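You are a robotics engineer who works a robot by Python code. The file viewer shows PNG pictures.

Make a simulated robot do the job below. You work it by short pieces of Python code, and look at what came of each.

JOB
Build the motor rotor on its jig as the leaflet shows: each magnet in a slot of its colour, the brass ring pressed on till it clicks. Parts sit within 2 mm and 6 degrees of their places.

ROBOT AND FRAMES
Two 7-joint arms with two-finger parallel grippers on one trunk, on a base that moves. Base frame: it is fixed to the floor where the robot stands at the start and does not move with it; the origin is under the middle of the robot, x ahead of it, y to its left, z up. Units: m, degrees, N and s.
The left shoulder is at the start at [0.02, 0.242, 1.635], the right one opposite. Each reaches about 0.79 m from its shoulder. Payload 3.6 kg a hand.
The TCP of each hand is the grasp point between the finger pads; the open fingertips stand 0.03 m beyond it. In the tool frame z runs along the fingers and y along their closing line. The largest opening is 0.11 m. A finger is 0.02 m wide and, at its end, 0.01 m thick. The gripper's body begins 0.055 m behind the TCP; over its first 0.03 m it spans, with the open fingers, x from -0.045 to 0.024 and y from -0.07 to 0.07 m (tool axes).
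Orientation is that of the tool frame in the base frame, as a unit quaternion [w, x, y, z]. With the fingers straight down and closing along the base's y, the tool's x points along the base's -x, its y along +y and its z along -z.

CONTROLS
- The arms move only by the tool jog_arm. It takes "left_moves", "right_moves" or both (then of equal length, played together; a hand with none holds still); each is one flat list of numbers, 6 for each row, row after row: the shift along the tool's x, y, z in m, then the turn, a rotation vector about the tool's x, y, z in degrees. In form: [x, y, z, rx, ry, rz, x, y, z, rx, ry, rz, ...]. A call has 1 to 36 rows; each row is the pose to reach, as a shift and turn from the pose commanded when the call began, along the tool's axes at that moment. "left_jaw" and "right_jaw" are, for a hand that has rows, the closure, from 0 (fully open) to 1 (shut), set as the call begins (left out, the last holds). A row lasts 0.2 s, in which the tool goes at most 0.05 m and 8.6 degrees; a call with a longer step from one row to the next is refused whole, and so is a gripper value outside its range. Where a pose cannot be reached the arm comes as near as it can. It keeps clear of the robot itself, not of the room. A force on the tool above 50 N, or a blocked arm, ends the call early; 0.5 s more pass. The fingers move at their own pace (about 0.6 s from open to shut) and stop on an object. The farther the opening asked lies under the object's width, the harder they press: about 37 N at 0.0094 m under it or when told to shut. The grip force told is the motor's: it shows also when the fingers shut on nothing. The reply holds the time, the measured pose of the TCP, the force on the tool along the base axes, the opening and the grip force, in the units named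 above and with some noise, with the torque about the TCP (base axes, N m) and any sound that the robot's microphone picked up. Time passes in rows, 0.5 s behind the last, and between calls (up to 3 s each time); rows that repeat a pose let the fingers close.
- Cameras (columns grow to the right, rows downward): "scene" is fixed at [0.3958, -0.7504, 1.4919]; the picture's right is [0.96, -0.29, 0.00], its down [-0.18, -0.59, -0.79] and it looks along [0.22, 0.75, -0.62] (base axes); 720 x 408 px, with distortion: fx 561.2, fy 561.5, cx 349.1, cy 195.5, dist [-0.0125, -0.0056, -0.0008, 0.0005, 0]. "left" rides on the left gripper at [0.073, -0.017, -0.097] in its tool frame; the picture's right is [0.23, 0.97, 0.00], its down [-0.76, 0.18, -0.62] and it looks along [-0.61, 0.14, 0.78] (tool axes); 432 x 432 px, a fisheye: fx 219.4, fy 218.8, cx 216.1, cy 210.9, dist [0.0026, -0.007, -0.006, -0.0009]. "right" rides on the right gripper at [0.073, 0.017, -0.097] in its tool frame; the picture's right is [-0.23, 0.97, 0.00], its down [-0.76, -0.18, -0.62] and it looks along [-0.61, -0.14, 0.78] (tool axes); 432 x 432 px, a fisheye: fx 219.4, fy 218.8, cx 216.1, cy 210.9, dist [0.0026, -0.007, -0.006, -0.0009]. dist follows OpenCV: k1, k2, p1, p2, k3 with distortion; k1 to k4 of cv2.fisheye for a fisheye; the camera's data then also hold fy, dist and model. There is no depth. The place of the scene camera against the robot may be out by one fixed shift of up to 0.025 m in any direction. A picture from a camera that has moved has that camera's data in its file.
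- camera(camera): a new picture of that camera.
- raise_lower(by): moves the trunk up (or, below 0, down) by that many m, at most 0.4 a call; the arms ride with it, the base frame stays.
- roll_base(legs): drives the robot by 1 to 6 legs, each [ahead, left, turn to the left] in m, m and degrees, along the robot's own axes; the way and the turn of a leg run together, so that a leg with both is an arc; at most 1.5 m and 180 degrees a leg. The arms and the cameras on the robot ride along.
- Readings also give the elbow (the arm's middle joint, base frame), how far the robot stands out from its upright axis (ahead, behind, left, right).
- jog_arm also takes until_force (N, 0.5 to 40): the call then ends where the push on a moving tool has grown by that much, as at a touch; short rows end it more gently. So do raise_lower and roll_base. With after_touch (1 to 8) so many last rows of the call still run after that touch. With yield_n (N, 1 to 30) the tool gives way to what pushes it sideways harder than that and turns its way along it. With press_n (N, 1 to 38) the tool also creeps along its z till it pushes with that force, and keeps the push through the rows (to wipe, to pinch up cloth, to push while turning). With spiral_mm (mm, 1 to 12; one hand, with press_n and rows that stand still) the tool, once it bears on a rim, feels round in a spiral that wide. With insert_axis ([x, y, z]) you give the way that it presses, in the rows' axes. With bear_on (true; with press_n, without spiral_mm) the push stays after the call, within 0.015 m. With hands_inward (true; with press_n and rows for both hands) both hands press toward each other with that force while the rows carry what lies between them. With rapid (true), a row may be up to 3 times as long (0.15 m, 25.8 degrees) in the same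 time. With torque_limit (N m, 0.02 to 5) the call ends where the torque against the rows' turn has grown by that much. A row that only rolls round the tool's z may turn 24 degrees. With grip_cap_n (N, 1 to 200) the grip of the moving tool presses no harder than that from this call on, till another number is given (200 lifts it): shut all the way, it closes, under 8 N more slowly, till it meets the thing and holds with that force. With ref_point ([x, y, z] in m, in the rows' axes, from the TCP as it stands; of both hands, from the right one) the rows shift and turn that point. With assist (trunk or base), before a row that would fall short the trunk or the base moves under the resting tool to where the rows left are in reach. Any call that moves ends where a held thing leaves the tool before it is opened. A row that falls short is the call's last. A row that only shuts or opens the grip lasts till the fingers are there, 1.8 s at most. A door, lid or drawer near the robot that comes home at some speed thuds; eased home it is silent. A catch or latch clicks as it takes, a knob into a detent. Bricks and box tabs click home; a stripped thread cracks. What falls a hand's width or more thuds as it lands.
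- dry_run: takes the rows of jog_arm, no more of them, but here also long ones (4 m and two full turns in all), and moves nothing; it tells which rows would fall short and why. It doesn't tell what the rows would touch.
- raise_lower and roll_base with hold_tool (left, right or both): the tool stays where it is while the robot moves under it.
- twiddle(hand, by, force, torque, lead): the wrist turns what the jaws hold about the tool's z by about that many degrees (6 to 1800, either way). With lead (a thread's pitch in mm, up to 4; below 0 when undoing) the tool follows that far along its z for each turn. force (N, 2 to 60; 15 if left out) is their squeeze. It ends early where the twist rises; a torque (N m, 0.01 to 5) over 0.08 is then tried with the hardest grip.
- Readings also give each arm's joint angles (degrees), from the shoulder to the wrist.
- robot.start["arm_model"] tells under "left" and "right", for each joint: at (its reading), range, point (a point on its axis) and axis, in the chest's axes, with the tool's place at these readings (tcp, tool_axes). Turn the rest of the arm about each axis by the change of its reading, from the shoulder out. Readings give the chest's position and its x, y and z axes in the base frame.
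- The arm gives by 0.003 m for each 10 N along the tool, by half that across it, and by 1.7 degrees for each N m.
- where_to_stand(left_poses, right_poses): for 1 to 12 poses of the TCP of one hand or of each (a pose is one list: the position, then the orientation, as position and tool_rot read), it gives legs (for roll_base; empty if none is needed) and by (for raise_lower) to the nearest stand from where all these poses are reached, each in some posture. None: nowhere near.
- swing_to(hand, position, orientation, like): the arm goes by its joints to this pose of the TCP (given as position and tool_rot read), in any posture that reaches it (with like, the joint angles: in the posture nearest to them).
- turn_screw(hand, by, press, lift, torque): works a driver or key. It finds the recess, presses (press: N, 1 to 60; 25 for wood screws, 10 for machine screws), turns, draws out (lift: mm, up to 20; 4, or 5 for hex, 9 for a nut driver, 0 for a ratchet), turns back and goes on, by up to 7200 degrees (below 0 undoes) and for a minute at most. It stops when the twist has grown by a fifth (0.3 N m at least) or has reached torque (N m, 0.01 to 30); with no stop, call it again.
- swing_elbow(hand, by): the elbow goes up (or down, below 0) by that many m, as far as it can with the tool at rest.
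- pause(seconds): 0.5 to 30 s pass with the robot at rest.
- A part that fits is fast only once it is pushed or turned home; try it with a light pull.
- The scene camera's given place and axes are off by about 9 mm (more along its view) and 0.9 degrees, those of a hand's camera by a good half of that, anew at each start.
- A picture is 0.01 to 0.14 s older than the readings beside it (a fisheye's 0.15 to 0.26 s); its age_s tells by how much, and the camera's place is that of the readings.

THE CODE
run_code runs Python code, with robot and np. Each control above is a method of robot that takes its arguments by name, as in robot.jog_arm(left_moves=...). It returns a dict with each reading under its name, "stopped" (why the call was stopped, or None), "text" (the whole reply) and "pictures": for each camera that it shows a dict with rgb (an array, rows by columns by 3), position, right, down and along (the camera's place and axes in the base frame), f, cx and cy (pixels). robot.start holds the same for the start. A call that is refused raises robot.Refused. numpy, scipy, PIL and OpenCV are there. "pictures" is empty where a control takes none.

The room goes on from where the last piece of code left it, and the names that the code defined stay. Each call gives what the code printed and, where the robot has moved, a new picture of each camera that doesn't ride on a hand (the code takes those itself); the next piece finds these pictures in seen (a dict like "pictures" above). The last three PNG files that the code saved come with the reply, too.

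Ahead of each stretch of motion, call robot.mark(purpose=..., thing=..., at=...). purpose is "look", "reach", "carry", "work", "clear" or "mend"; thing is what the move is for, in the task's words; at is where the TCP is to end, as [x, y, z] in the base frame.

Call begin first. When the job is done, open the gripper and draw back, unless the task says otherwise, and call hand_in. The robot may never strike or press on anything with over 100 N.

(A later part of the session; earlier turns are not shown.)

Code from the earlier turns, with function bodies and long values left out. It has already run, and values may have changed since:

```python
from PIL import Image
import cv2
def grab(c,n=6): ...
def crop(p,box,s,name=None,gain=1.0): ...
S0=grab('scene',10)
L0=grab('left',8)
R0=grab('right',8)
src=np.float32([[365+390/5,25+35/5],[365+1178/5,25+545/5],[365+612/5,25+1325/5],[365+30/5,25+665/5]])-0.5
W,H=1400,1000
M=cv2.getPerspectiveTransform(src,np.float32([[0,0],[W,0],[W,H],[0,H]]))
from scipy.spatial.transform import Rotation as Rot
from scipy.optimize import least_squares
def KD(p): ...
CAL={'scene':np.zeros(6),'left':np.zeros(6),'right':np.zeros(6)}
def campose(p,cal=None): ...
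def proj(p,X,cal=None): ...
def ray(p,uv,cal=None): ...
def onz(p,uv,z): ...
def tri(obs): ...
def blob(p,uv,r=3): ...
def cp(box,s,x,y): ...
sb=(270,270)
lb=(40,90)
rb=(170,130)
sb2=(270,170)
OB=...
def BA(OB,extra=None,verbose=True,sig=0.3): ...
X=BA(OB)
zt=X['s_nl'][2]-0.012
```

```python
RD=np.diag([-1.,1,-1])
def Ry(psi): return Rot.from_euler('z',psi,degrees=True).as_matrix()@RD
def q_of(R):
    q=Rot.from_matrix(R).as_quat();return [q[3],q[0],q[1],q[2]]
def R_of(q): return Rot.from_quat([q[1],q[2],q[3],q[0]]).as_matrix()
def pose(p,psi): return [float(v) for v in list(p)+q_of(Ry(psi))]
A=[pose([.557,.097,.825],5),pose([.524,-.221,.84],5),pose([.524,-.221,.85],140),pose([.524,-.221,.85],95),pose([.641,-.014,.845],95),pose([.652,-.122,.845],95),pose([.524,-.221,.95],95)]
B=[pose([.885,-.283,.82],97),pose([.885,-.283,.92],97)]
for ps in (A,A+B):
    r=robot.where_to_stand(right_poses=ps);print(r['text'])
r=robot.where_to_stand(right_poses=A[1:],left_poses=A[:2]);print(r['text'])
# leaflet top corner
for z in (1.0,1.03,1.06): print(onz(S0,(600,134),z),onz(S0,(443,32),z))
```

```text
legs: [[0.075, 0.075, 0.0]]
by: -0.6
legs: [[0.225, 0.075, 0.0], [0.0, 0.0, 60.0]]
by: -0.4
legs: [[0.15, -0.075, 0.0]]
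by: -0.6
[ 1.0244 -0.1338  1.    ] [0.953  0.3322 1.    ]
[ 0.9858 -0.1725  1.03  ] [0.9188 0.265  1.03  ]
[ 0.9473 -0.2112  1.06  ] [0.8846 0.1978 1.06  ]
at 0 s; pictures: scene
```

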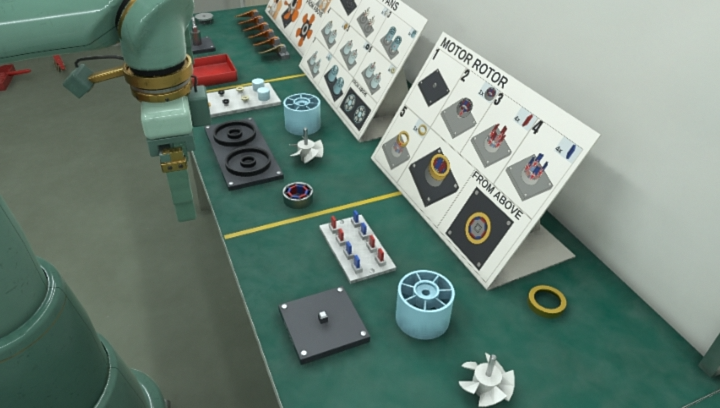

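```python
for uv in [(2,200),(36,258),(56,275),(98,336),(112,348),(128,370),(160,392),(166,405)]:
    t,v=ray(S0,uv); s=-(t[:2]@v[:2])/(v[:2]@v[:2]); Xp=t+s*v; print(uv,np.hypot(*Xp[:2]).round(3),Xp[2].round(3))
for uv in [(205,42),(245,42),(285,33),(190,25),(297,25)]: print(onz(R0,uv,0.05),onz(R0,uv,0.15))
AM=robot.start['arm_model']
def fk(h,q):
    m=AM[h];T=np.eye(4);pts=[]
    for i in range(7):
        p=np.array(m['point'][i]);a=np.array(m['axis'][i]);a/=np.linalg.norm(a)
        pts.append(T[:3,:3]@p+T[:3,3])
        R=Rot.from_rotvec(a*np.radians(q[i]-m['at'][i])).as_matrix();G=np.eye(4);G[:3,:3]=R;G[:3,3]=p-R@p;T=T@G
    return T[:3,:3]@np.array(m['tcp'])+T[:3,3],T[:3,:3]@np.array(m['tool_axes']).T,pts
def ik(h,p,R,stand,q0=None):
    x,y,hd,z=stand;Rb=Rot.from_euler('z',hd,degrees=True).as_matrix();o=np.array([x,y,z])
    pc=Rb.T@(np.array(p)-o);Rc=Rb.T@R;m=AM[h];rg=np.array(m['range'])
    q0=np.array(m['at']) if q0 is None else q0
    def f(q):
        a,b,_=fk(h,q);return np.r_[(a-pc)*1000,Rot.from_matrix(b@Rc.T).as_rotvec()*300,(q-q0)*0.01]
    s=least_squares(f,np.clip(q0,rg[:,0]+3.1,rg[:,1]-3.1),bounds=(rg[:,0]+3,rg[:,1]-3))
    return s.x,np.linalg.norm(s.fun[:6]),Rb@fk(h,s.x)[2][3]+o
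T=[([.557,.097,.825],5),([.524,-.221,.84],5),([.641,-.014,.845],95),([.652,-.122,.845],95),([.524,-.221,.85],95),([.524,-.221,.90],140),([.885,-.283,.82],97),([.885,-.283,.92],97)]
for st in [(0.12,0,20,1.255),(0.17,0,35,1.135),(0.2,0.05,35,1.185)]:
    print(st);q=None
    for p,psi in T:
        q,e,el=ik('right',p,Ry(psi),st,q);print(p,psi,q.round(0),round(e,1),el.round(2))
```

```text
(2, 200) 0.087 0.945
(36, 258) 0.095 0.816
(56, 275) 0.112 0.765
(98, 336) 0.135 0.581
(112, 348) 0.15 0.534
(128, 370) 0.162 0.45
(160, 392) 0.207 0.344
(166, 405) 0.209 0.289
[ 0.1577 -0.1871  0.05  ] [ 0.1694 -0.1855  0.15  ]
[0.1971 0.0008 0.05  ] [ 0.2054 -0.0139  0.15  ]
[0.1688 0.2112 0.05  ] [0.1796 0.1782 0.15  ]
[ 0.0467 -0.2341  0.05  ] [ 0.068  -0.2285  0.15  ]
[0.1247 0.2853 0.05  ] [0.1393 0.2459 0.15  ]
(0.12, 0, 20, 1.255)
[0.557, 0.097, 0.825] 5 [  24.  -20.   -8.   72.   27. -122.   70.] 0.0 [ 0.32 -0.07  1.  ]
[0.524, -0.221, 0.84] 5 [   3.   -8.   26.  114.   51. -148.   45.] 0.0 [ 0.25 -0.18  0.95]
[0.641, -0.014, 0.845] 95 [  30.   -0.   -9.   73.   51. -129.  -19.] 0.0 [ 0.39 -0.15  1.  ]
[0.652, -0.122, 0.845] 95 [  24.    9.   -1.   81.   58. -133.  -26.] 0.0 [ 0.38 -0.21  0.99]
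[0.524, -0.221, 0.85] 95 [  -2.    6.   16.  115.   72. -153.  -23.] 0.0 [ 0.25 -0.25  0.95]
[0.524, -0.221, 0.9] 140 [  -2.   28.    3.  121.  103. -160.  -36.] 0.0 [ 0.29 -0.35  0.98]
[0.885, -0.283, 0.82] 97 [ 61.  25. -14.  11.  47. -77. -78.] 93.6 [ 0.51 -0.25  1.14]
[0.885, -0.283, 0.92] 97 [ 70.  26. -12.  11.  46. -91. -74.] 68.2 [ 0.53 -0.25  1.19]
(0.17, 0, 35, 1.135)
[0.557, 0.097, 0.825] 5 [  12.  -20.   -4.  111.   49. -161.   97.] 39.7 [ 0.33 -0.05  0.85]
[0.524, -0.221, 0.84] 5 [  -0.  -20.   51.  141.   55. -161.   40.] 68.6 [ 0.29 -0.11  0.83]
[0.641, -0.014, 0.845] 95 [  23.  -20.   24.  111.   39. -161.  -24.] 42.8 [ 0.39 -0.03  0.87]
[0.652, -0.122, 0.845] 95 [  37.  -20.   52.  117.   24. -161.  -56.] 24.3 [ 0.44 -0.01  0.91]
[0.524, -0.221, 0.85] 95 [  47.  -20.   82.  141.   13. -161. -100.] 33.3 [0.46 0.01 0.93]
[0.524, -0.221, 0.9] 140 [  55.  -20.   75.  141.   -2. -161. -148.] 41.6 [0.49 0.02 0.97]
[0.885, -0.283, 0.82] 97 [  63.   25.   69.   41.  -14. -111.  -87.] 0.0 [ 0.62 -0.17  1.02]
[0.885, -0.283, 0.92] 97 [  75.   23.   69.   50.  -17. -125.  -85.] 0.0 [ 0.63 -0.15  1.07]
(0.2, 0.05, 35, 1.185)
[0.557, 0.097, 0.825] 5 [   1.  -20.   -2.  119.   49. -161.   92.] 10.4 [ 0.32 -0.03  0.89]
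[0.524, -0.221, 0.84] 5 [ -41.   16.   40.  141.   95. -143.   76.] 10.4 [ 0.27 -0.32  0.95]
[0.641, -0.014, 0.845] 95 [   6.   32.   -8.  121.  109. -161.   37.] 0.0 [ 0.49 -0.24  0.92]
[0.652, -0.122, 0.845] 95 [  -9.   32.   16.  124.  109. -161.   18.] 0.0 [ 0.44 -0.29  0.92]
[0.524, -0.221, 0.85] 95 [ -47.   25.   40.  141.   95. -132.  -13.] 15.9 [ 0.29 -0.36  0.98]
[0.524, -0.221, 0.9] 140 [ -63.   44.   51.  141.  105. -115.  -55.] 38.6 [ 0.34 -0.43  1.07]
[0.885, -0.283, 0.82] 97 [-63. 118.   0.  66. 156. -47. -81.] 40.2 [ 0.63 -0.28  1.23]
[0.885, -0.283, 0.92] 97 [-57. 119.   3.  57. 161. -67. -76.] 0.0 [ 0.63 -0.28  1.25]
at 0 s; pictures: none, as the robot has not moved
```

```python
for st in [(0.095,0.03,25,1.29)]:
    q=None
    for p,psi in T[:6]:
        q,e,el=ik('right',p,Ry(psi),st,q);print(p,psi,q.round(0),round(e,1),el.round(2))
r=robot.camera(camera='right');print([k for k in r])
robot.mark(purpose='reach',thing='rotor hub',at=[0.557,0.097,0.825])
r=robot.roll_base(legs=[[0.10,0.01,25]]);print(r['text'])
```

```text
[0.557, 0.097, 0.825] 5 [  22.  -13.   -2.   72.   28. -116.   65.] 0.0 [ 0.31 -0.06  1.02]
[0.524, -0.221, 0.84] 5 [  -2.    3.   29.  107.   54. -134.   42.] 0.0 [ 0.24 -0.2   0.98]
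[0.641, -0.014, 0.845] 95 [  27.    8.   -6.   70.   51. -120.  -26.] 0.0 [ 0.38 -0.15  1.03]
[0.652, -0.122, 0.845] 95 [  21.   18.    1.   76.   58. -121.  -34.] 0.0 [ 0.38 -0.21  1.02]
[0.524, -0.221, 0.85] 95 [  -9.   19.   17.  108.   69. -131.  -32.] 0.0 [ 0.25 -0.29  1.  ]
[0.524, -0.221, 0.9] 140 [ -10.   29.   14.  115.   86. -140.  -60.] 0.0 [ 0.27 -0.33  1.02]
['stopped', 'text', 'taken', 'pictures']
clock: 3.0
left_position: [0.4029, 0.3033, 1.154]
left_tool_rot: [0.0, -0.215, 0.977, 0.0]
left_ft_force: [-0.4, 0.1, -0.7]
left_torque: [0.07, -0.03, -0.01]
left_opening: 0.11
left_grasp_force: 0.1
left_joint angles: [14.2, -1.9, -20.8, 82.6, 43.7, -119.2, 61.4]
left_elbow: [0.1133, 0.2827, 1.3387]
right_position: [0.5075, 0.0107, 1.1078]
right_tool_rot: [0.0, -0.215, 0.977, 0.0]
right_ft_force: [-0.3, -1.3, 0.1]
right_torque: [-0.01, 0.03, -0.01]
right_opening: 0.11
right_grasp_force: 0.0
right_joint angles: [5.7, -1.6, -7.5, 84.1, 34.4, -109.4, 42.9]
right_elbow: [0.2636, -0.1438, 1.3278]
trunk travel left (down, up): [-0.748, 0.015]
robot x, y, heading: [0.0967, 0.0304, 25.0]
stands out: [0.452, 0.321, 0.3, 0.297]
chest position: [0.0949, 0.0306, 1.6344]
chest axes: [[0.9071, 0.421, 0.0004], [-0.421, 0.9071, 0.0002], [-0.0003, -0.0004, 1.0]]
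at 3 s; pictures: scene
```

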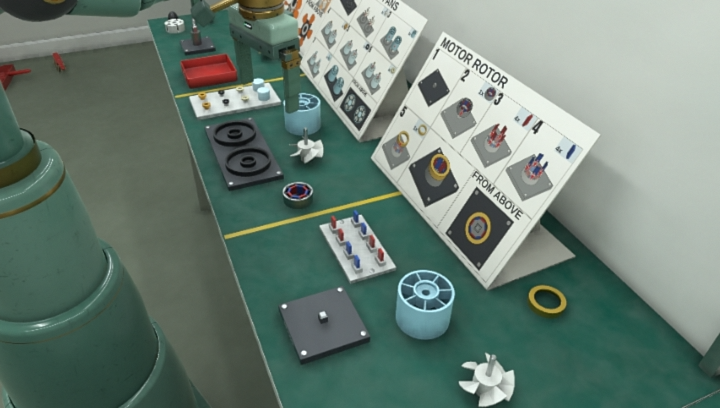

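```python
def grab(c,n=8):
    ps=[robot.camera(camera=c)['pictures'][c] for i in range(n)]
    p=dict(ps[-1]); p['rgb']=np.mean([q['rgb'].astype(float) for q in ps],0);p['cam']=c
    for k in ['position','right','down','along']: p[k]=np.mean([q[k] for q in ps],0)
    p['sd']=np.std([q['position'] for q in ps],0),np.std([q['along'] for q in ps],0),np.std([q['rgb'].astype(float) for q in ps],0).mean()
    return p
R1=grab('right');L1=grab('left');S1=grab('scene');print(R1['sd'],R1['position'])
r=robot.raise_lower(by=-0.185,hold_tool='both');print(r['text'])
R2=grab('right');print(R2['sd'],R2['position'])
crop(R2,(0,0,432,300),3,'a.png',1.3)
```

```text
(array([0., 0., 0.]), array([0., 0., 0.]), np.float64(2.7691811535860396)) [ 0.4335 -0.0037  1.2051]
clock: 4.2
left_position: [0.4031, 0.3034, 1.1543]
left_tool_rot: [0.0, -0.215, 0.977, 0.0]
left_ft_force: [0.1, 0.2, -0.6]
left_torque: [-0.02, -0.01, 0.05]
left_opening: 0.11
left_grasp_force: 0.1
left_joint angles: [13.8, -4.8, -17.4, 88.8, 46.6, -129.9, 64.8]
left_elbow: [0.1187, 0.2709, 1.3048]
right_position: [0.5073, 0.0108, 1.1083]
right_tool_rot: [0.0, -0.215, 0.977, 0.0]
right_ft_force: [-0.1, 0.2, 0.0]
right_torque: [0.0, -0.01, 0.0]
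right_opening: 0.11
right_grasp_force: 0.1
right_joint angles: [5.0, -4.3, -4.7, 91.4, 36.7, -119.3, 45.2]
right_elbow: [0.2584, -0.1337, 1.2927]
right hand out of reach, approached as far as the arm can: row 1
trunk travel left (down, up): [-0.714, 0.049]
robot x, y, heading: [0.0967, 0.0304, 25.0]
stands out: [0.451, 0.321, 0.3, 0.299]
chest position: [0.0963, 0.0303, 1.6009]
chest axes: [[0.9071, 0.421, -0.001], [-0.421, 0.9071, 0.0], [0.0009, 0.0004, 1.0]]
(array([0., 0., 0.]), array([0., 0., 0.]), np.float64(4.826722725680419)) [ 0.4334 -0.0037  1.2056]
at 4 s; pictures: scene, a.png
```

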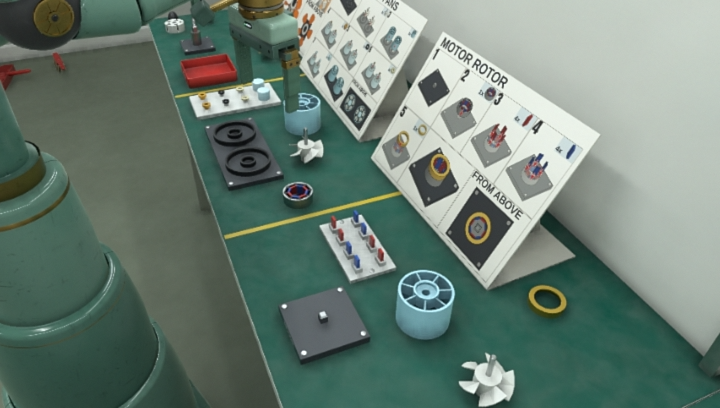

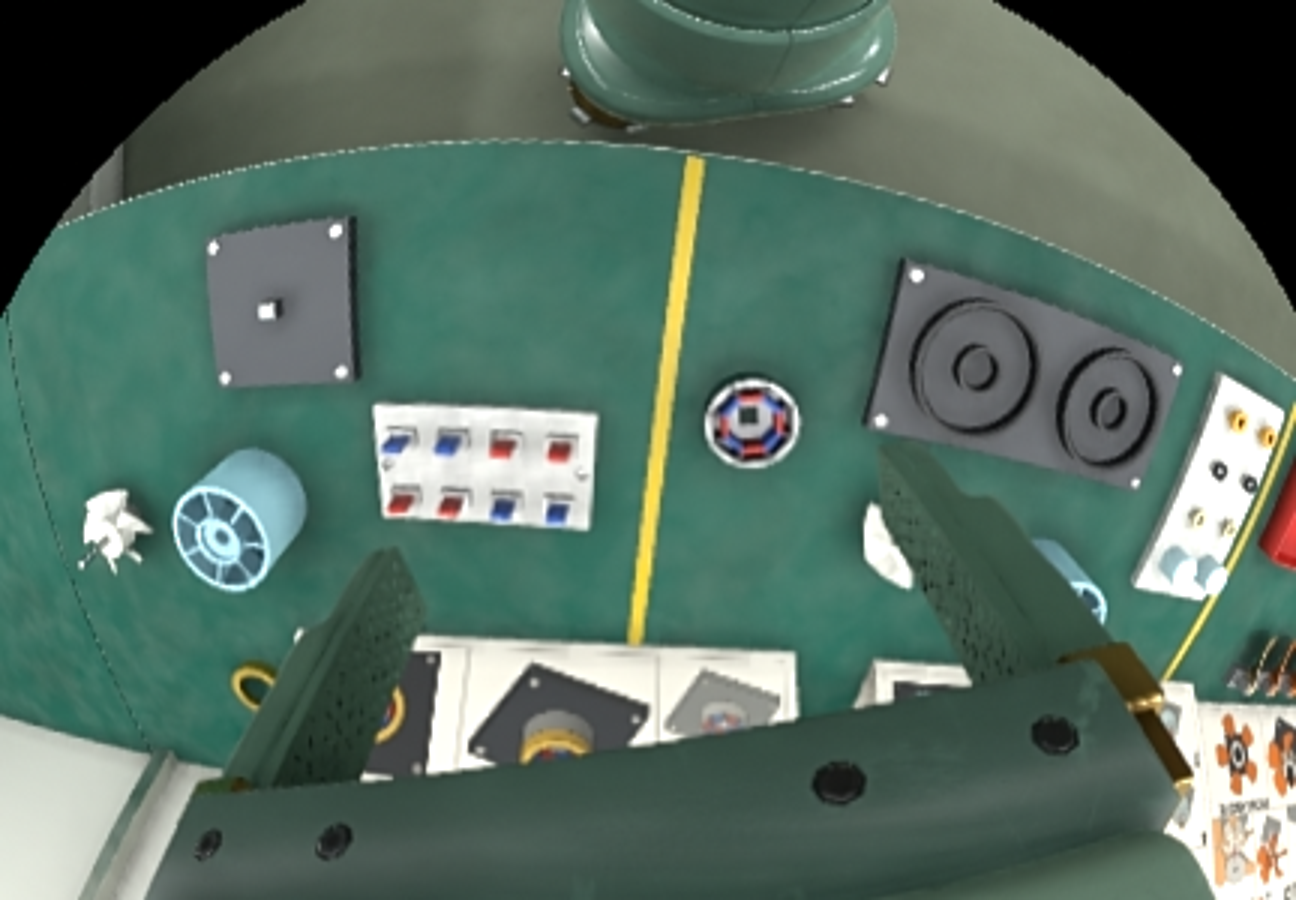

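```python
LAST=r
def off(p,r,h='right'):
    R=R_of(r[h+'_tool_rot']);return R.T@(p['position']-np.array(r[h+'_position'])),R.T@p['along']
print(off(R2,r),off(R0,robot.start),off(L0,robot.start,'left'),off(grab('left',1),r,'left'))
for h in ['right','left']:
    print(robot.dry_run(**{h+'_moves':sum([[0,0,-0.03*i,0,0,0] for i in range(1,7)],[])})['text'])
```

```text
(array([ 0.0732,  0.0179, -0.0973]), array([-0.6057, -0.1395,  0.7834])) (array([ 0.0716,  0.017 , -0.0979]), array([-0.6052, -0.1403,  0.7836])) (array([ 0.0741, -0.0151, -0.0969]), array([-0.606 ,  0.1411,  0.7829])) (array([ 0.0738, -0.0141, -0.0969]), array([-0.6054,  0.142 ,  0.7831]))
every row is in reach
every row is in reach
at 4 s; pictures: scene
```

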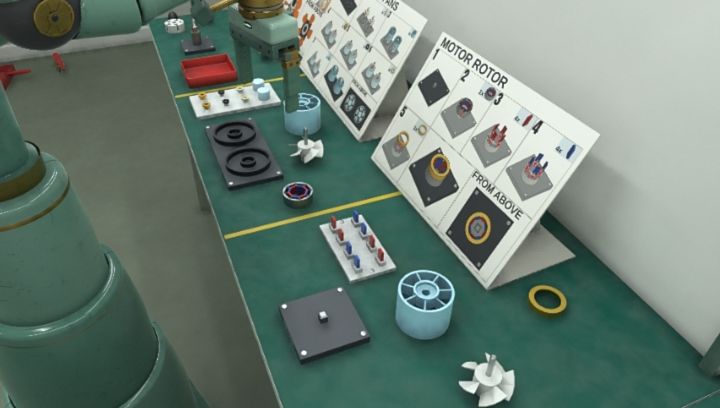

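```python
def ortho(p,c,z,half,n=600,gain=1.3,ang=0):
    # picture up = +x (turned by ang), left = +y
    g=(np.arange(n)-(n-1)/2)/(n/2)*half;U,V=np.meshgrid(g,g);a=np.radians(ang)
    Xx=np.stack([c[0]-V*np.cos(a)+U*np.sin(a),c[1]-U*np.cos(a)-V*np.sin(a),np.full_like(U,z)],-1)
    uv=proj(p,Xx).astype(np.float32)
    return np.clip(cv2.remap(p['rgb'].astype(np.float32),uv[...,0],uv[...,1],cv2.INTER_CUBIC)*gain,0,255).astype(np.uint8)
def save(name,*ims): Image.fromarray(np.hstack(ims)).save(name)
save('a.png',*[ortho(p,X['hub'],X['hub'][2],0.04,450) for p in (R2,L0,S1)])
save('b.png',*[ortho(p,X['peg'],X['s_nl'][2],0.07,450) for p in (R0,R2,S1)])
```

```text
at 4 s; pictures: a.png, b.png
```

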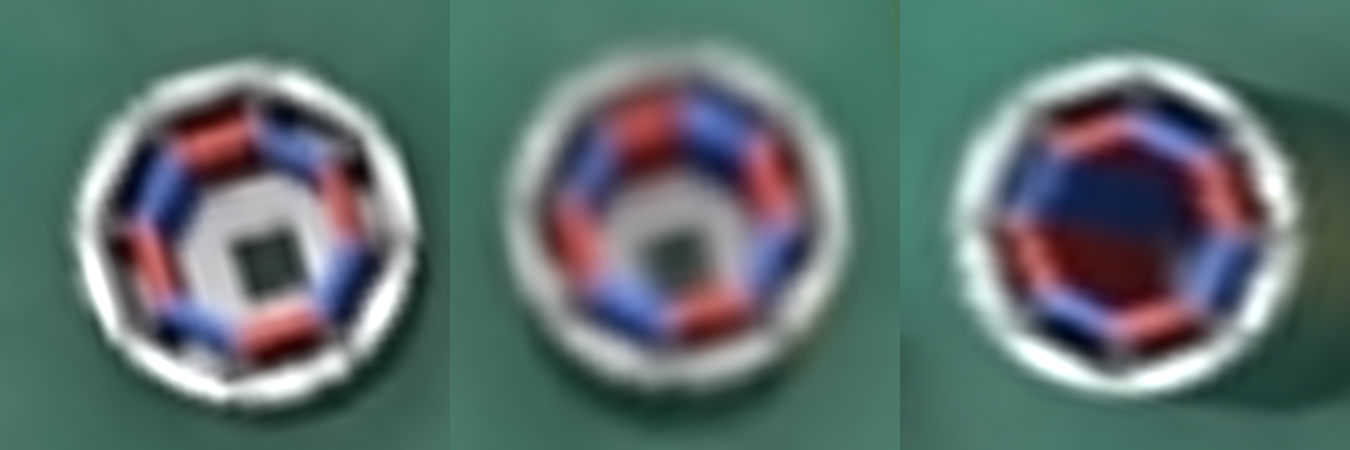

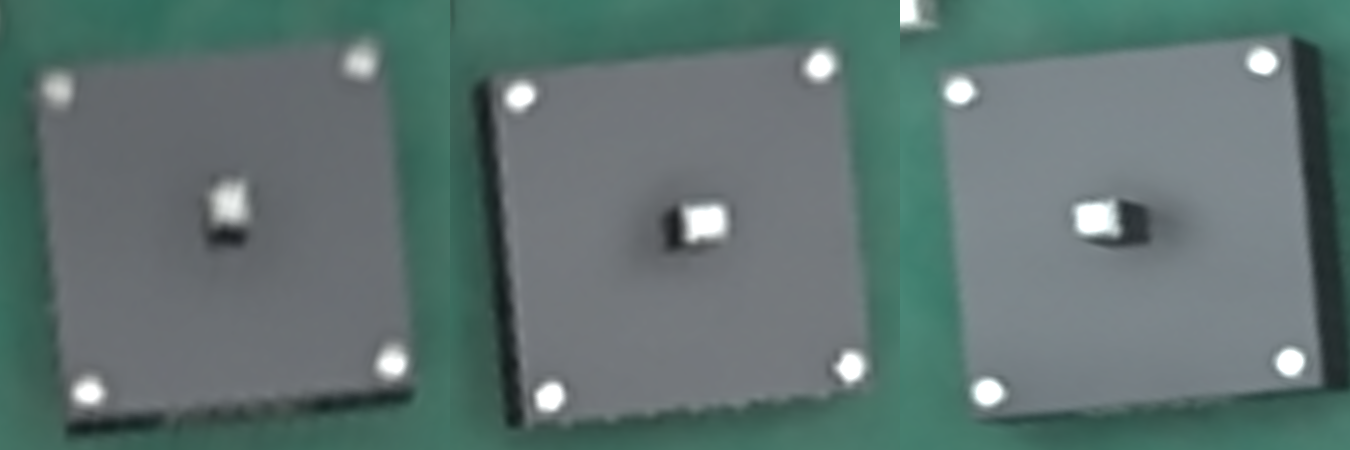

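```python
def cur(h='right'): return np.array(LAST[h+'_position']),R_of(LAST[h+'_tool_rot'])
def yaw_of(R): return np.degrees(np.arctan2(-R[1,0],-R[0,0]))
def brief(r):
    global LAST; LAST=r;p,R=cur()
    keys=('clock','left_','right_','trunk travel','robot x','stands','chest')
    ex=[l for l in r['text'].split('\n') if not l.startswith(keys)]
    print('t',r['clock'],'p',p,'yaw %.2f'%yaw_of(R),'z',R[:2,2],'F',r['right_ft_force'],'T',r['right_torque'],'open',r['right_opening'],r['right_grasp_force'],'q',r['right_joint angles'],'chest',r['chest position'][2],'L',r['left_position'],r['stopped'],ex)
    return r
def rows_to(wps,vmax=0.04,wmax=8.0,blend=0.02,start=None):
    # wps: list of (position, yaw); rounded corners, eased ends
    p0,R0_=cur() if start is None else start
    pts=np.array([np.r_[p0,yaw_of(R0_)]]+[np.r_[p,y] for p,y in wps],float)
    seg=np.maximum(np.linalg.norm(np.diff(pts[:,:3],axis=0),axis=1)/vmax,np.abs(np.diff(pts[:,3]))/wmax)+1e-9
    s=np.r_[0,np.cumsum(seg)];L=s[-1]
    at=lambda u:np.array([np.interp(u,s,pts[:,k]) for k in range(4)])
    n=int(np.ceil(L+1.0));w=np.ones(n);w[0]=w[-1]=0.5;u=np.cumsum(w)/w.sum()*L
    rows=[]
    for ui in u:
        b=min(blend/vmax,ui,L-ui);q=np.mean([at(ui+d) for d in np.linspace(-b,b,9)],0)
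        rows+=list(R0_.T@(q[:3]-p0))+[0,0,-(q[3]-pts[0,3])]
    return [float(v) for v in rows]
def go(wps,opening=None,vmax=0.04,blend=0.02,**kw):
    rows=rows_to(wps,vmax,blend=blend)
    if opening is not None: kw['right_jaw']=float(np.clip(1-opening/0.11,0,1))
    return brief(robot.jog_arm(right_moves=rows,**kw))
VIEWS=[]
def view(n=10):
    p=grab('right',n);p['tcp'],p['R']=cur();p['open']=LAST['right_opening'];p['q']=LAST['right_joint angles'];VIEWS.append(p);print('view',len(VIEWS)-1,*off(p,LAST));return p
go([([0.557,0.095,1.108],17)],opening=0.082)
v=view()
brief(robot.raise_lower(by=-0.12,hold_tool='both'));print(LAST['left_joint angles'])
```

```text
t 5.5 p [0.5573 0.0967 1.1086] yaw 17.25 z [0. 0.] F [-0.6, -0.3, 0.9] T [0.01, 0.03, 0.02] open 0.0822 0.0 q [22.2, -9.3, -7.1, 66.8, 29.3, -109.5, 53.0] chest 1.6009 L [0.4031, 0.3036, 1.1538] None ["right joints allow a turn about the tool's z of: [0.0, -250.0]"]
view 0 [ 0.0737  0.0184 -0.0963] [-0.6067 -0.1427  0.7821]
t 6.3 p [0.5575 0.0971 1.1089] yaw 17.25 z [0. 0.] F [-0.4, -0.4, 0.0] T [0.01, -0.02, 0.05] open 0.0822 0.1 q [21.9, -9.7, -6.8, 69.3, 30.4, -112.4, 54.1] chest 1.5903 L [0.4033, 0.3034, 1.1543] None ['right hand out of reach, approached as far as the arm can: row 1']
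[13.7, -5.9, -16.3, 90.5, 47.5, -133.3, 65.9]
at 6 s; pictures: scene
```

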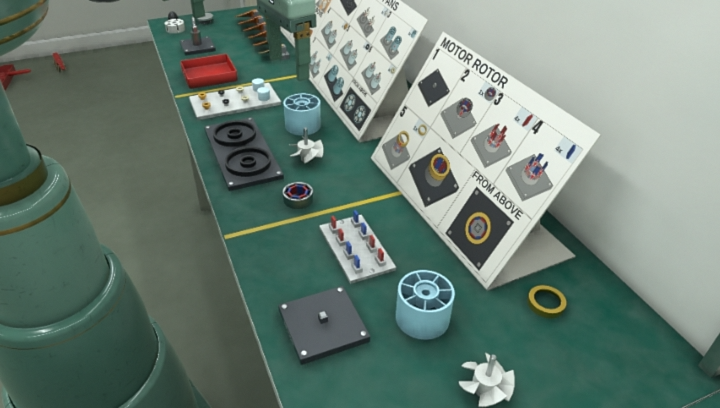

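```python
print(robot.dry_run(right_moves=[0,0,0,0,0,6,0,0,0,0,0,12,0,0,0,0,0,25])['text'])
up=sum([[0,0,-0.03*i,0,0,0] for i in range(1,5)],[])
print(robot.dry_run(right_moves=up)['text'])
print(robot.dry_run(left_moves=up)['text'])
print(robot.dry_run(left_moves=up,right_moves=up)['text'])
def dry(wps,dz=0):
    p0,R0_=cur();rows=[]
    for p,y in wps: rows+=list(R0_.T@(np.array(p)+[0,0,dz]-p0))+[0,0,-(y-yaw_of(R0_))]
    print(robot.dry_run(right_moves=[float(v) for v in rows])['text'])
for dz in (0.29,):
  for a in (0,45):
    dry([([.557,.097,.92],17+a),([.557,.097,.825],17+a),([.557,.097,.88],17+a),([.524,-.221,.88],5+a),([.524,-.221,.84],5+a),([.524,-.221,.89],5+a),([.641,-.014,.89],95),([.641,-.014,.845],95),([.652,-.122,.845],95),([.524,-.221,.9],140),([.524,-.221,.85],140),([.652,-.122,.845],95),([.524,-.221,.9],5)],dz)
print(LAST['text'])
```

```text
every row is in reach
every row is in reach
every row is in reach
every row is in reach
every row is in reach
every row is in reach
clock: 6.3
left_position: [0.4033, 0.3034, 1.1543]
left_tool_rot: [0.0, -0.215, 0.977, -0.001]
left_ft_force: [-0.6, 0.2, 0.1]
left_torque: [0.03, -0.01, -0.04]
left_opening: 0.11
left_grasp_force: 0.1
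left_joint angles: [13.7, -5.9, -16.3, 90.5, 47.5, -133.3, 65.9]
left_elbow: [0.1205, 0.2626, 1.296]
right_position: [0.5575, 0.0971, 1.1089]
right_tool_rot: [0.0, -0.15, 0.989, 0.0]
right_ft_force: [-0.4, -0.4, 0.0]
right_torque: [0.01, -0.02, 0.05]
right_opening: 0.0822
right_grasp_force: 0.1
right_joint angles: [21.9, -9.7, -6.8, 69.3, 30.4, -112.4, 54.1]
right_elbow: [0.3212, -0.0698, 1.3146]
right hand out of reach, approached as far as the arm can: row 1
trunk travel left (down, up): [-0.703, 0.06]
robot x, y, heading: [0.0967, 0.0304, 25.0]
stands out: [0.505, 0.321, 0.3, 0.303]
chest position: [0.0959, 0.0313, 1.5903]
chest axes: [[0.9071, 0.421, -0.0014], [-0.421, 0.9071, -0.0001], [0.0012, 0.0006, 1.0]]
at 6 s; pictures: scene
```

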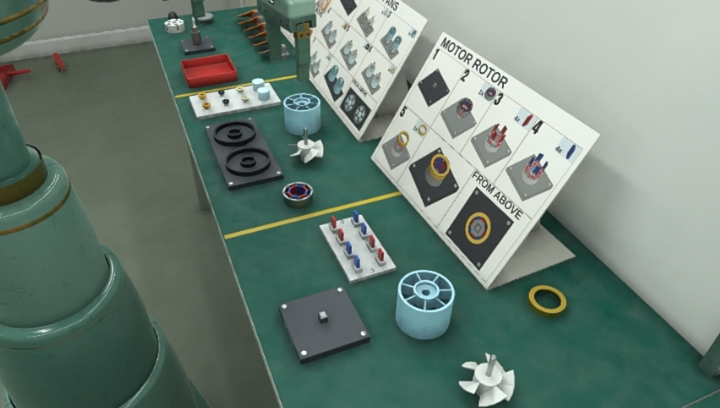

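```python
V0=VIEWS[0]
for k in ['s_nl','s_fl','s_fr','s_nr']:
    for p in (R2,V0): OB[k].append((p,blob(p,proj(p,X[k]),2.5)))
# fan jig screws
for k,uvS,uvR in [('s_a',(231,184),(917/3-.5,275/3-.5)),('s_b',(279,173),(881/3-.5,421/3-.5)),('s_c',(250,119.5),(1135/3-.5,483/3-.5)),('s_d',(208.5,127.5),(1177/3-.5,370/3-.5))]:
    OB[k]=[(S1,blob(S1,uvS,2)),(R2,blob(R2,uvR,2.5))];Xk=tri(OB[k])[0]
    for p in (V0,L0,L1): OB[k].append((p,blob(p,blob(p,proj(p,Xk),4),2.5)))
def show(p,pts,box=(0,0,432,300),s=3,gain=1.3,col=(255,0,255)):
    a=np.array(crop(p,box,s,None,gain))
    for uv in pts: cv2.circle(a,(int(((uv[0]+.5-box[0])*s-.5)*16),int(((uv[1]+.5-box[1])*s-.5)*16)),24,col,-1,cv2.LINE_AA,4)
    return a
save('a.png',show(V0,[uv for k in OB for p,uv in OB[k] if p is V0]))
save('b.png',show(L1,[uv for k in OB for p,uv in OB[k] if p is L1]))
```

```text
Traceback (most recent call last):
  File "code14", line 4, in <module>
    for p in (R2,V0): OB[k].append((p,blob(p,proj(p,X[k]),2.5)))
                                      ~~~~^^^^^^^^^^^^^^^^^^^^
  File "code4", line 44, in blob
    m=np.hypot(xx-u,yy-v)<=r; a=g[yy,xx];
                                ~^^^^^^^
IndexError: arrays used as indices must be of integer (or boolean) type
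at 6 s; pictures: none, as the robot has not moved
```

```python
def blob(p,uv,r=3):
    g=p['rgb'].mean(2); u,v=uv;ri=int(np.ceil(r))
    for it in range(5):
        yy,xx=np.mgrid[int(v)-ri-2:int(v)+ri+3,int(u)-ri-2:int(u)+ri+3]
        m=np.hypot(xx-u,yy-v)<=r; a=g[yy,xx]
        bg=np.percentile(a[~m],70); w=np.clip(a-bg-0.15*(a[m].max()-bg),0,0.4*(a[m].max()-bg))*m
        u=(w*xx).sum()/w.sum();v=(w*yy).sum()/w.sum()
    return np.array([u,v])
for k in ['s_nl','s_fl','s_fr','s_nr']:
    for p in (R2,V0): OB[k].append((p,blob(p,proj(p,X[k]),3.5)))
for k,uvS,uvR in [('s_a',(231,184),(917/3-.5,275/3-.5)),('s_b',(279,173),(881/3-.5,421/3-.5)),('s_c',(250,119.5),(1135/3-.5,483/3-.5)),('s_d',(208.5,127.5),(1177/3-.5,370/3-.5))]:
    OB[k]=[(S1,blob(S1,uvS,3)),(R2,blob(R2,uvR,3.5))];Xk=tri(OB[k])[0]
    for p in (V0,L0,L1): OB[k].append((p,blob(p,blob(p,proj(p,Xk),5),3.5)))
def show(p,pts,box=(0,0,432,300),s=3,gain=1.3,col=(255,0,255)):
    a=np.array(crop(p,box,s,None,gain))
    for uv in pts: cv2.circle(a,(int(((uv[0]+.5-box[0])*s-.5)*16),int(((uv[1]+.5-box[1])*s-.5)*16)),24,col,-1,cv2.LINE_AA,4)
    return a
save('a.png',show(V0,[uv for k in OB for p,uv in OB[k] if p is V0]))
save('b.png',show(L1,[uv for k in OB for p,uv in OB[k] if p is L1]))
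X=BA(OB)
```

```text
20.77355947795991 {'scene': array([ 0.0169,  0.0082, -0.0155, -0.0045,  0.0055, -0.0089]), 'left': array([-0.0096,  0.0031, -0.0027, -0.0054, -0.0015, -0.0233]), 'right': array([ 0.0049,  0.0016,  0.0069, -0.0035, -0.0008, -0.007 ])}
s_nl [ 0.4819 -0.183   0.806 ] [0.0014 0.0013 0.003 ] [[-0.1, -0.0], [0.0, -0.1], [0.0, 0.2], [0.2, -0.1], [-0.2, 0.2]]
s_fl [ 0.5761 -0.1735  0.806 ] [0.0015 0.0014 0.003 ] [[0.0, -0.1], [0.1, 0.0], [-0.2, -0.0], [0.2, -0.1], [-0.1, 0.0]]
s_fr [ 0.5861 -0.2679  0.806 ] [0.0016 0.0015 0.003 ] [[0.1, -0.1], [-0.0, -0.1], [-0.1, 0.0], [0.2, -0.2], [-0.1, 0.2]]
s_nr [ 0.4919 -0.2774  0.806 ] [0.0015 0.0014 0.003 ] [[-0.0, 0.1], [-0.1, -0.0], [0.2, 0.0], [0.2, -0.2], [-0.2, 0.3]]
peg [ 0.5346 -0.2253  0.8165] [0.0016 0.0016 0.0032] [[0.1, -0.1], [-0.1, 0.0], [-0.1, -0.2]]
hub [0.5649 0.0945 0.81  ] [0.0017 0.0017 0.0034] [[-0.2, 0.2], [0.1, 0.2], [-0.0, 0.2]]
t_nr [ 0.6004 -0.1527  0.7975] [0.0017 0.0016 0.0032] [[-0.1, -0.2], [0.1, 0.2], [-0.3, -0.0]]
t_fl [0.6703 0.0073 0.7975] [0.0019 0.0019 0.0032] [[0.0, -0.1], [-0.0, -0.1]]
t_fr [ 0.6862 -0.1429  0.7976] [0.002  0.0019 0.0032] [[0.2, -0.1], [-0.0, -0.5]]
m0 [ 0.6184 -0.1296  0.8258] [0.0018 0.0017 0.0031] [[-0.1, 0.0], [0.0, 0.2]]
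m1 [ 0.6146 -0.0931  0.8258] [0.0018 0.0018 0.0031] [[-0.2, 0.1], [0.1, 0.3]]
m2 [ 0.6104 -0.0572  0.8258] [0.0018 0.0018 0.0031] [[-0.2, 0.2], [0.2, 0.3]]
m4 [ 0.6634 -0.1241  0.8259] [0.0019 0.0018 0.0032] [[0.2, -0.0], [-0.0, -0.3]]
m5 [ 0.659  -0.0883  0.8259] [0.0019 0.0018 0.0032] [[0.0, 0.0], [0.0, -0.1]]
m6 [ 0.655  -0.0526  0.8258] [0.0019 0.0019 0.0032] [[-0.1, -0.1], [-0.1, 0.1]]
m7 [ 0.6509 -0.0162  0.8259] [0.0019 0.0019 0.0032] [[-0.1, 0.5], [0.4, 0.3]]
s_a [0.4421 0.1673 0.8022] [0.0011 0.001  0.003 ] [[0.1, -0.0], [-0.0, -0.1], [0.1, 0.0], [-0.1, -0.1], [-0.0, 0.1]]
s_b [0.5424 0.1776 0.8024] [0.0013 0.0012 0.0031] [[-0.0, -0.0], [-0.2, 0.0], [0.1, -0.2], [0.0, -0.0], [-0.0, 0.2]]
s_c [0.5179 0.4141 0.8004] [0.0013 0.0016 0.0034] [[0.0, -0.0], [0.0, 0.0], [-0.2, -0.1], [0.1, 0.0], [-0.0, 0.1]]
s_d [0.4173 0.4035 0.8   ] [0.0012 0.0015 0.0034] [[0.0, 0.0], [-0.1, 0.1], [0.0, -0.1], [0.1, -0.2], [-0.1, 0.1]]
at 6 s; pictures: a.png, b.png
```

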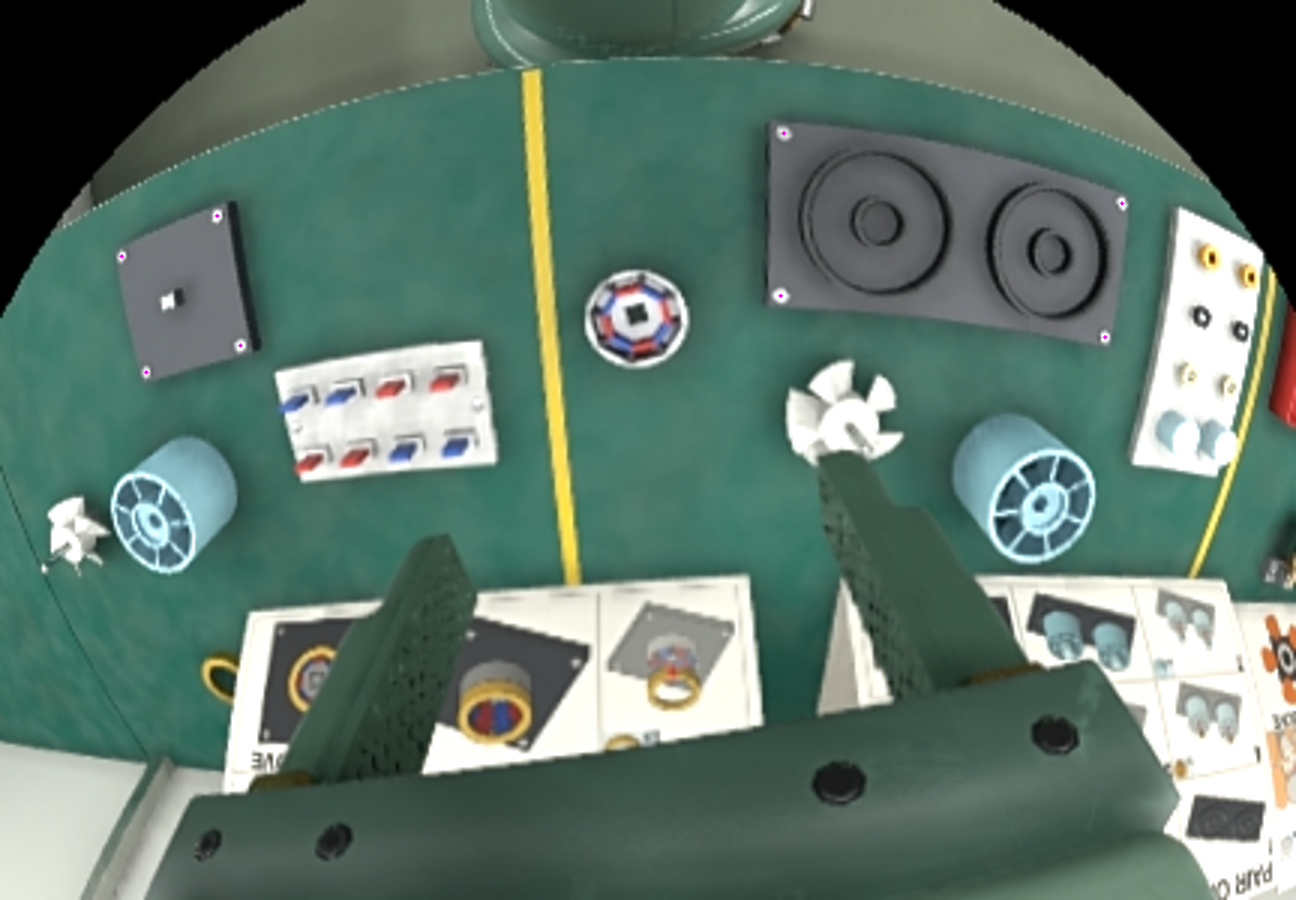

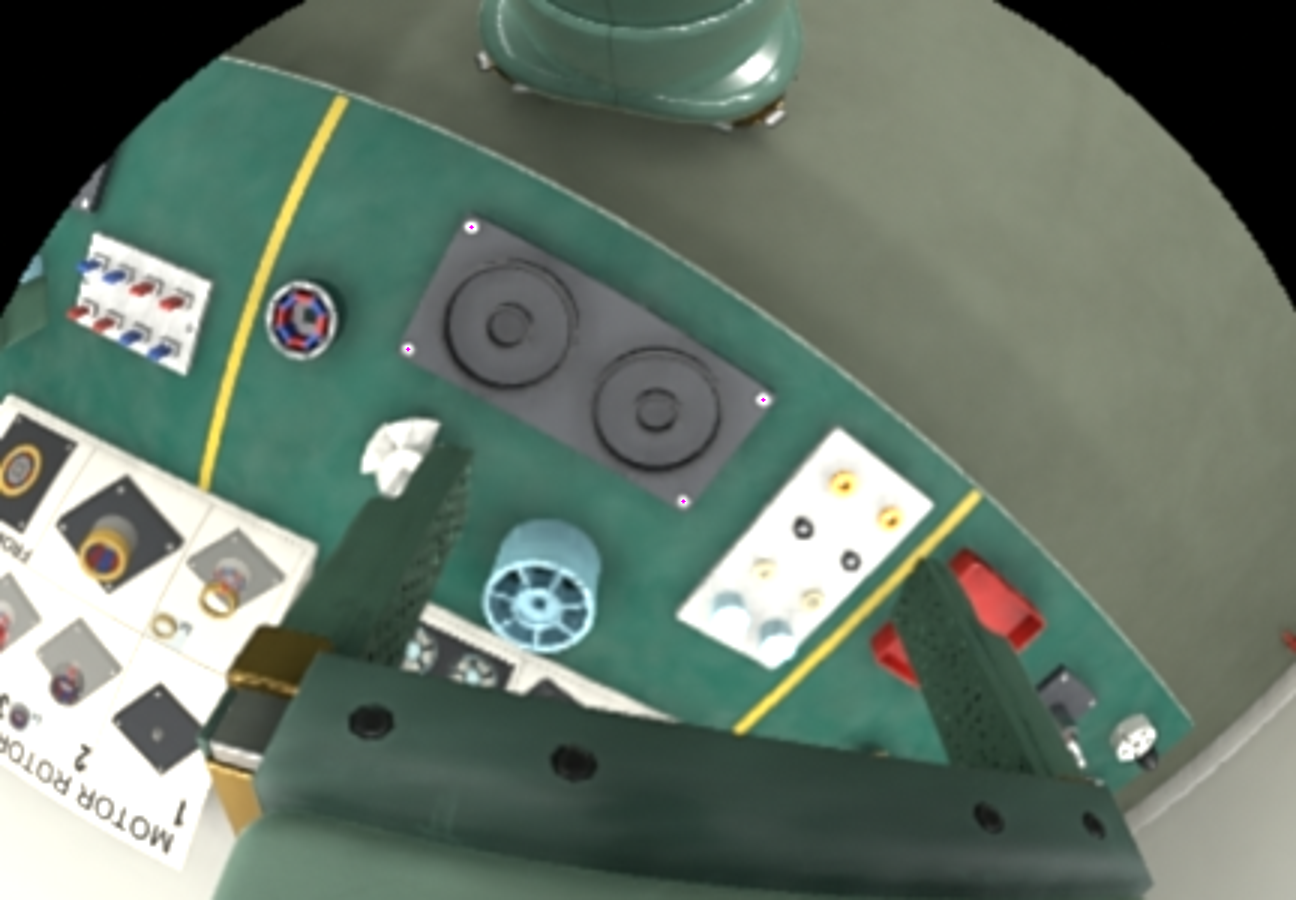

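```python
brief(robot.raise_lower(by=-0.22))
V1=view();L2=grab('left')
save('a.png',show(V1,[proj(V1,X[k]) for k in X],(0,0,432,320)))
```

```text
t 9.5 p [0.5576 0.0958 0.889 ] yaw 17.25 z [0. 0.] F [0.2, 0.2, -0.1] T [0.01, 0.01, 0.01] open 0.0822 0.0 q [21.6, -7.9, -9.5, 73.0, 33.8, -114.7, 57.0] chest 1.3702 L [0.4034, 0.3061, 0.9329] None []
view 1 [ 0.0725  0.0179 -0.0968] [-0.6085 -0.1404  0.781 ]
at 10 s; pictures: scene, a.png
```

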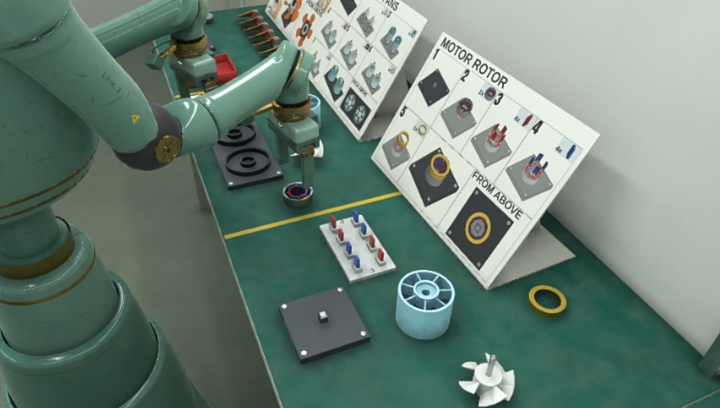

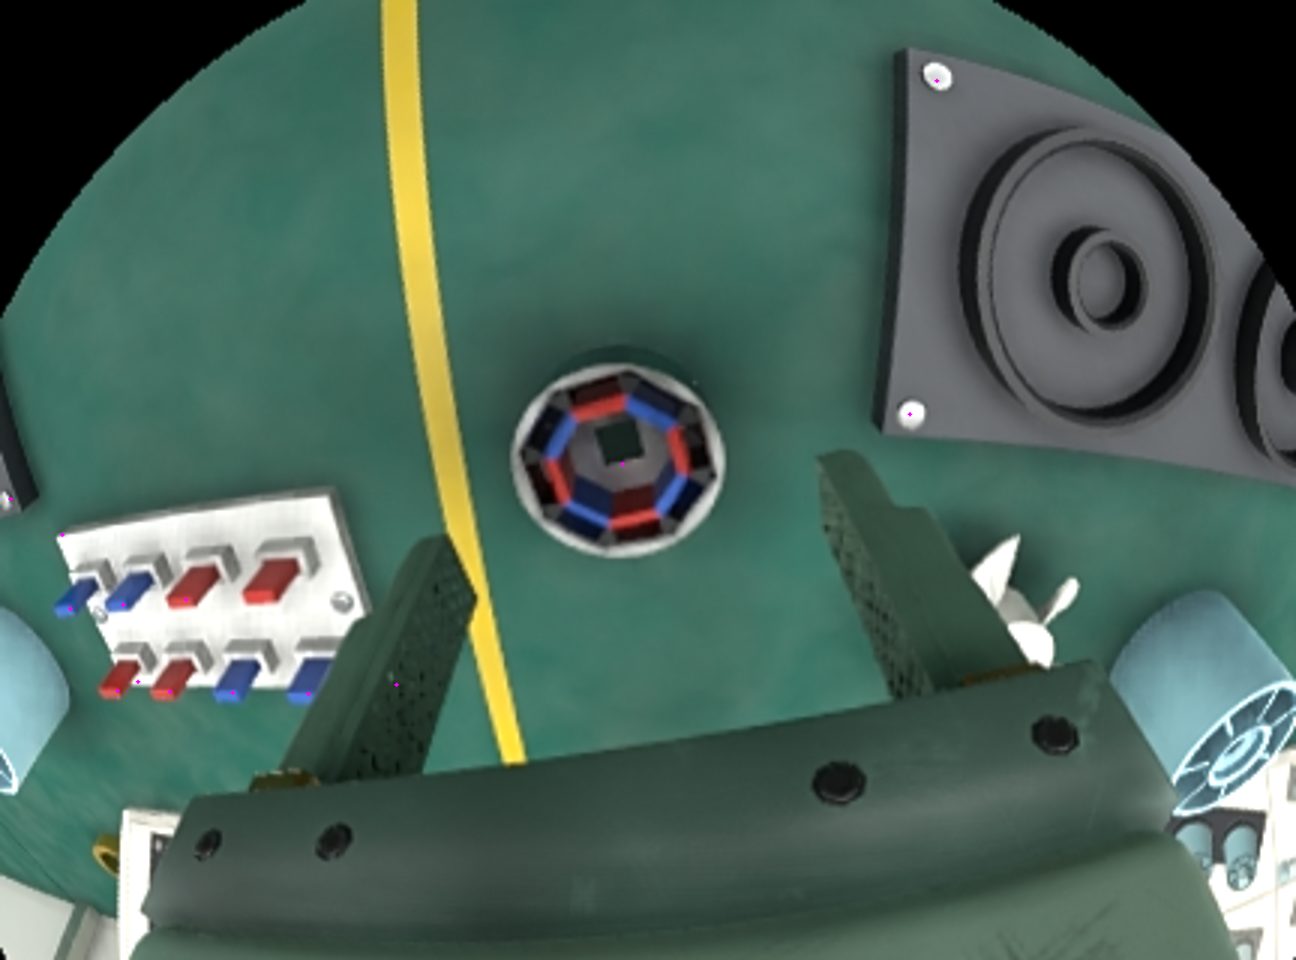

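```python
S2=grab('scene')
def tool2w(p,pts): return p['tcp']+np.array(pts)@p['R'].T
tips=[[sx*0.01,sy*(0.0411+d),0.03] for sx in(-1,1) for sy in (-1,1) for d in (0,0.01)]
save('a.png',ortho(V1,X['hub'],X['hub'][2],0.04,800,1.8,17),show(S2,proj(S2,tool2w(V1,tips)),(265,120,335,220),8,1.5))
save('b.png',show(V1,proj(V1,tool2w(V1,tips)),(90,140,320,270),6,2.2))
crop(L2,(0,0,432,320),3,'c.png',1.3)
```

```text
at 10 s; pictures: a.png, b.png, c.png
```

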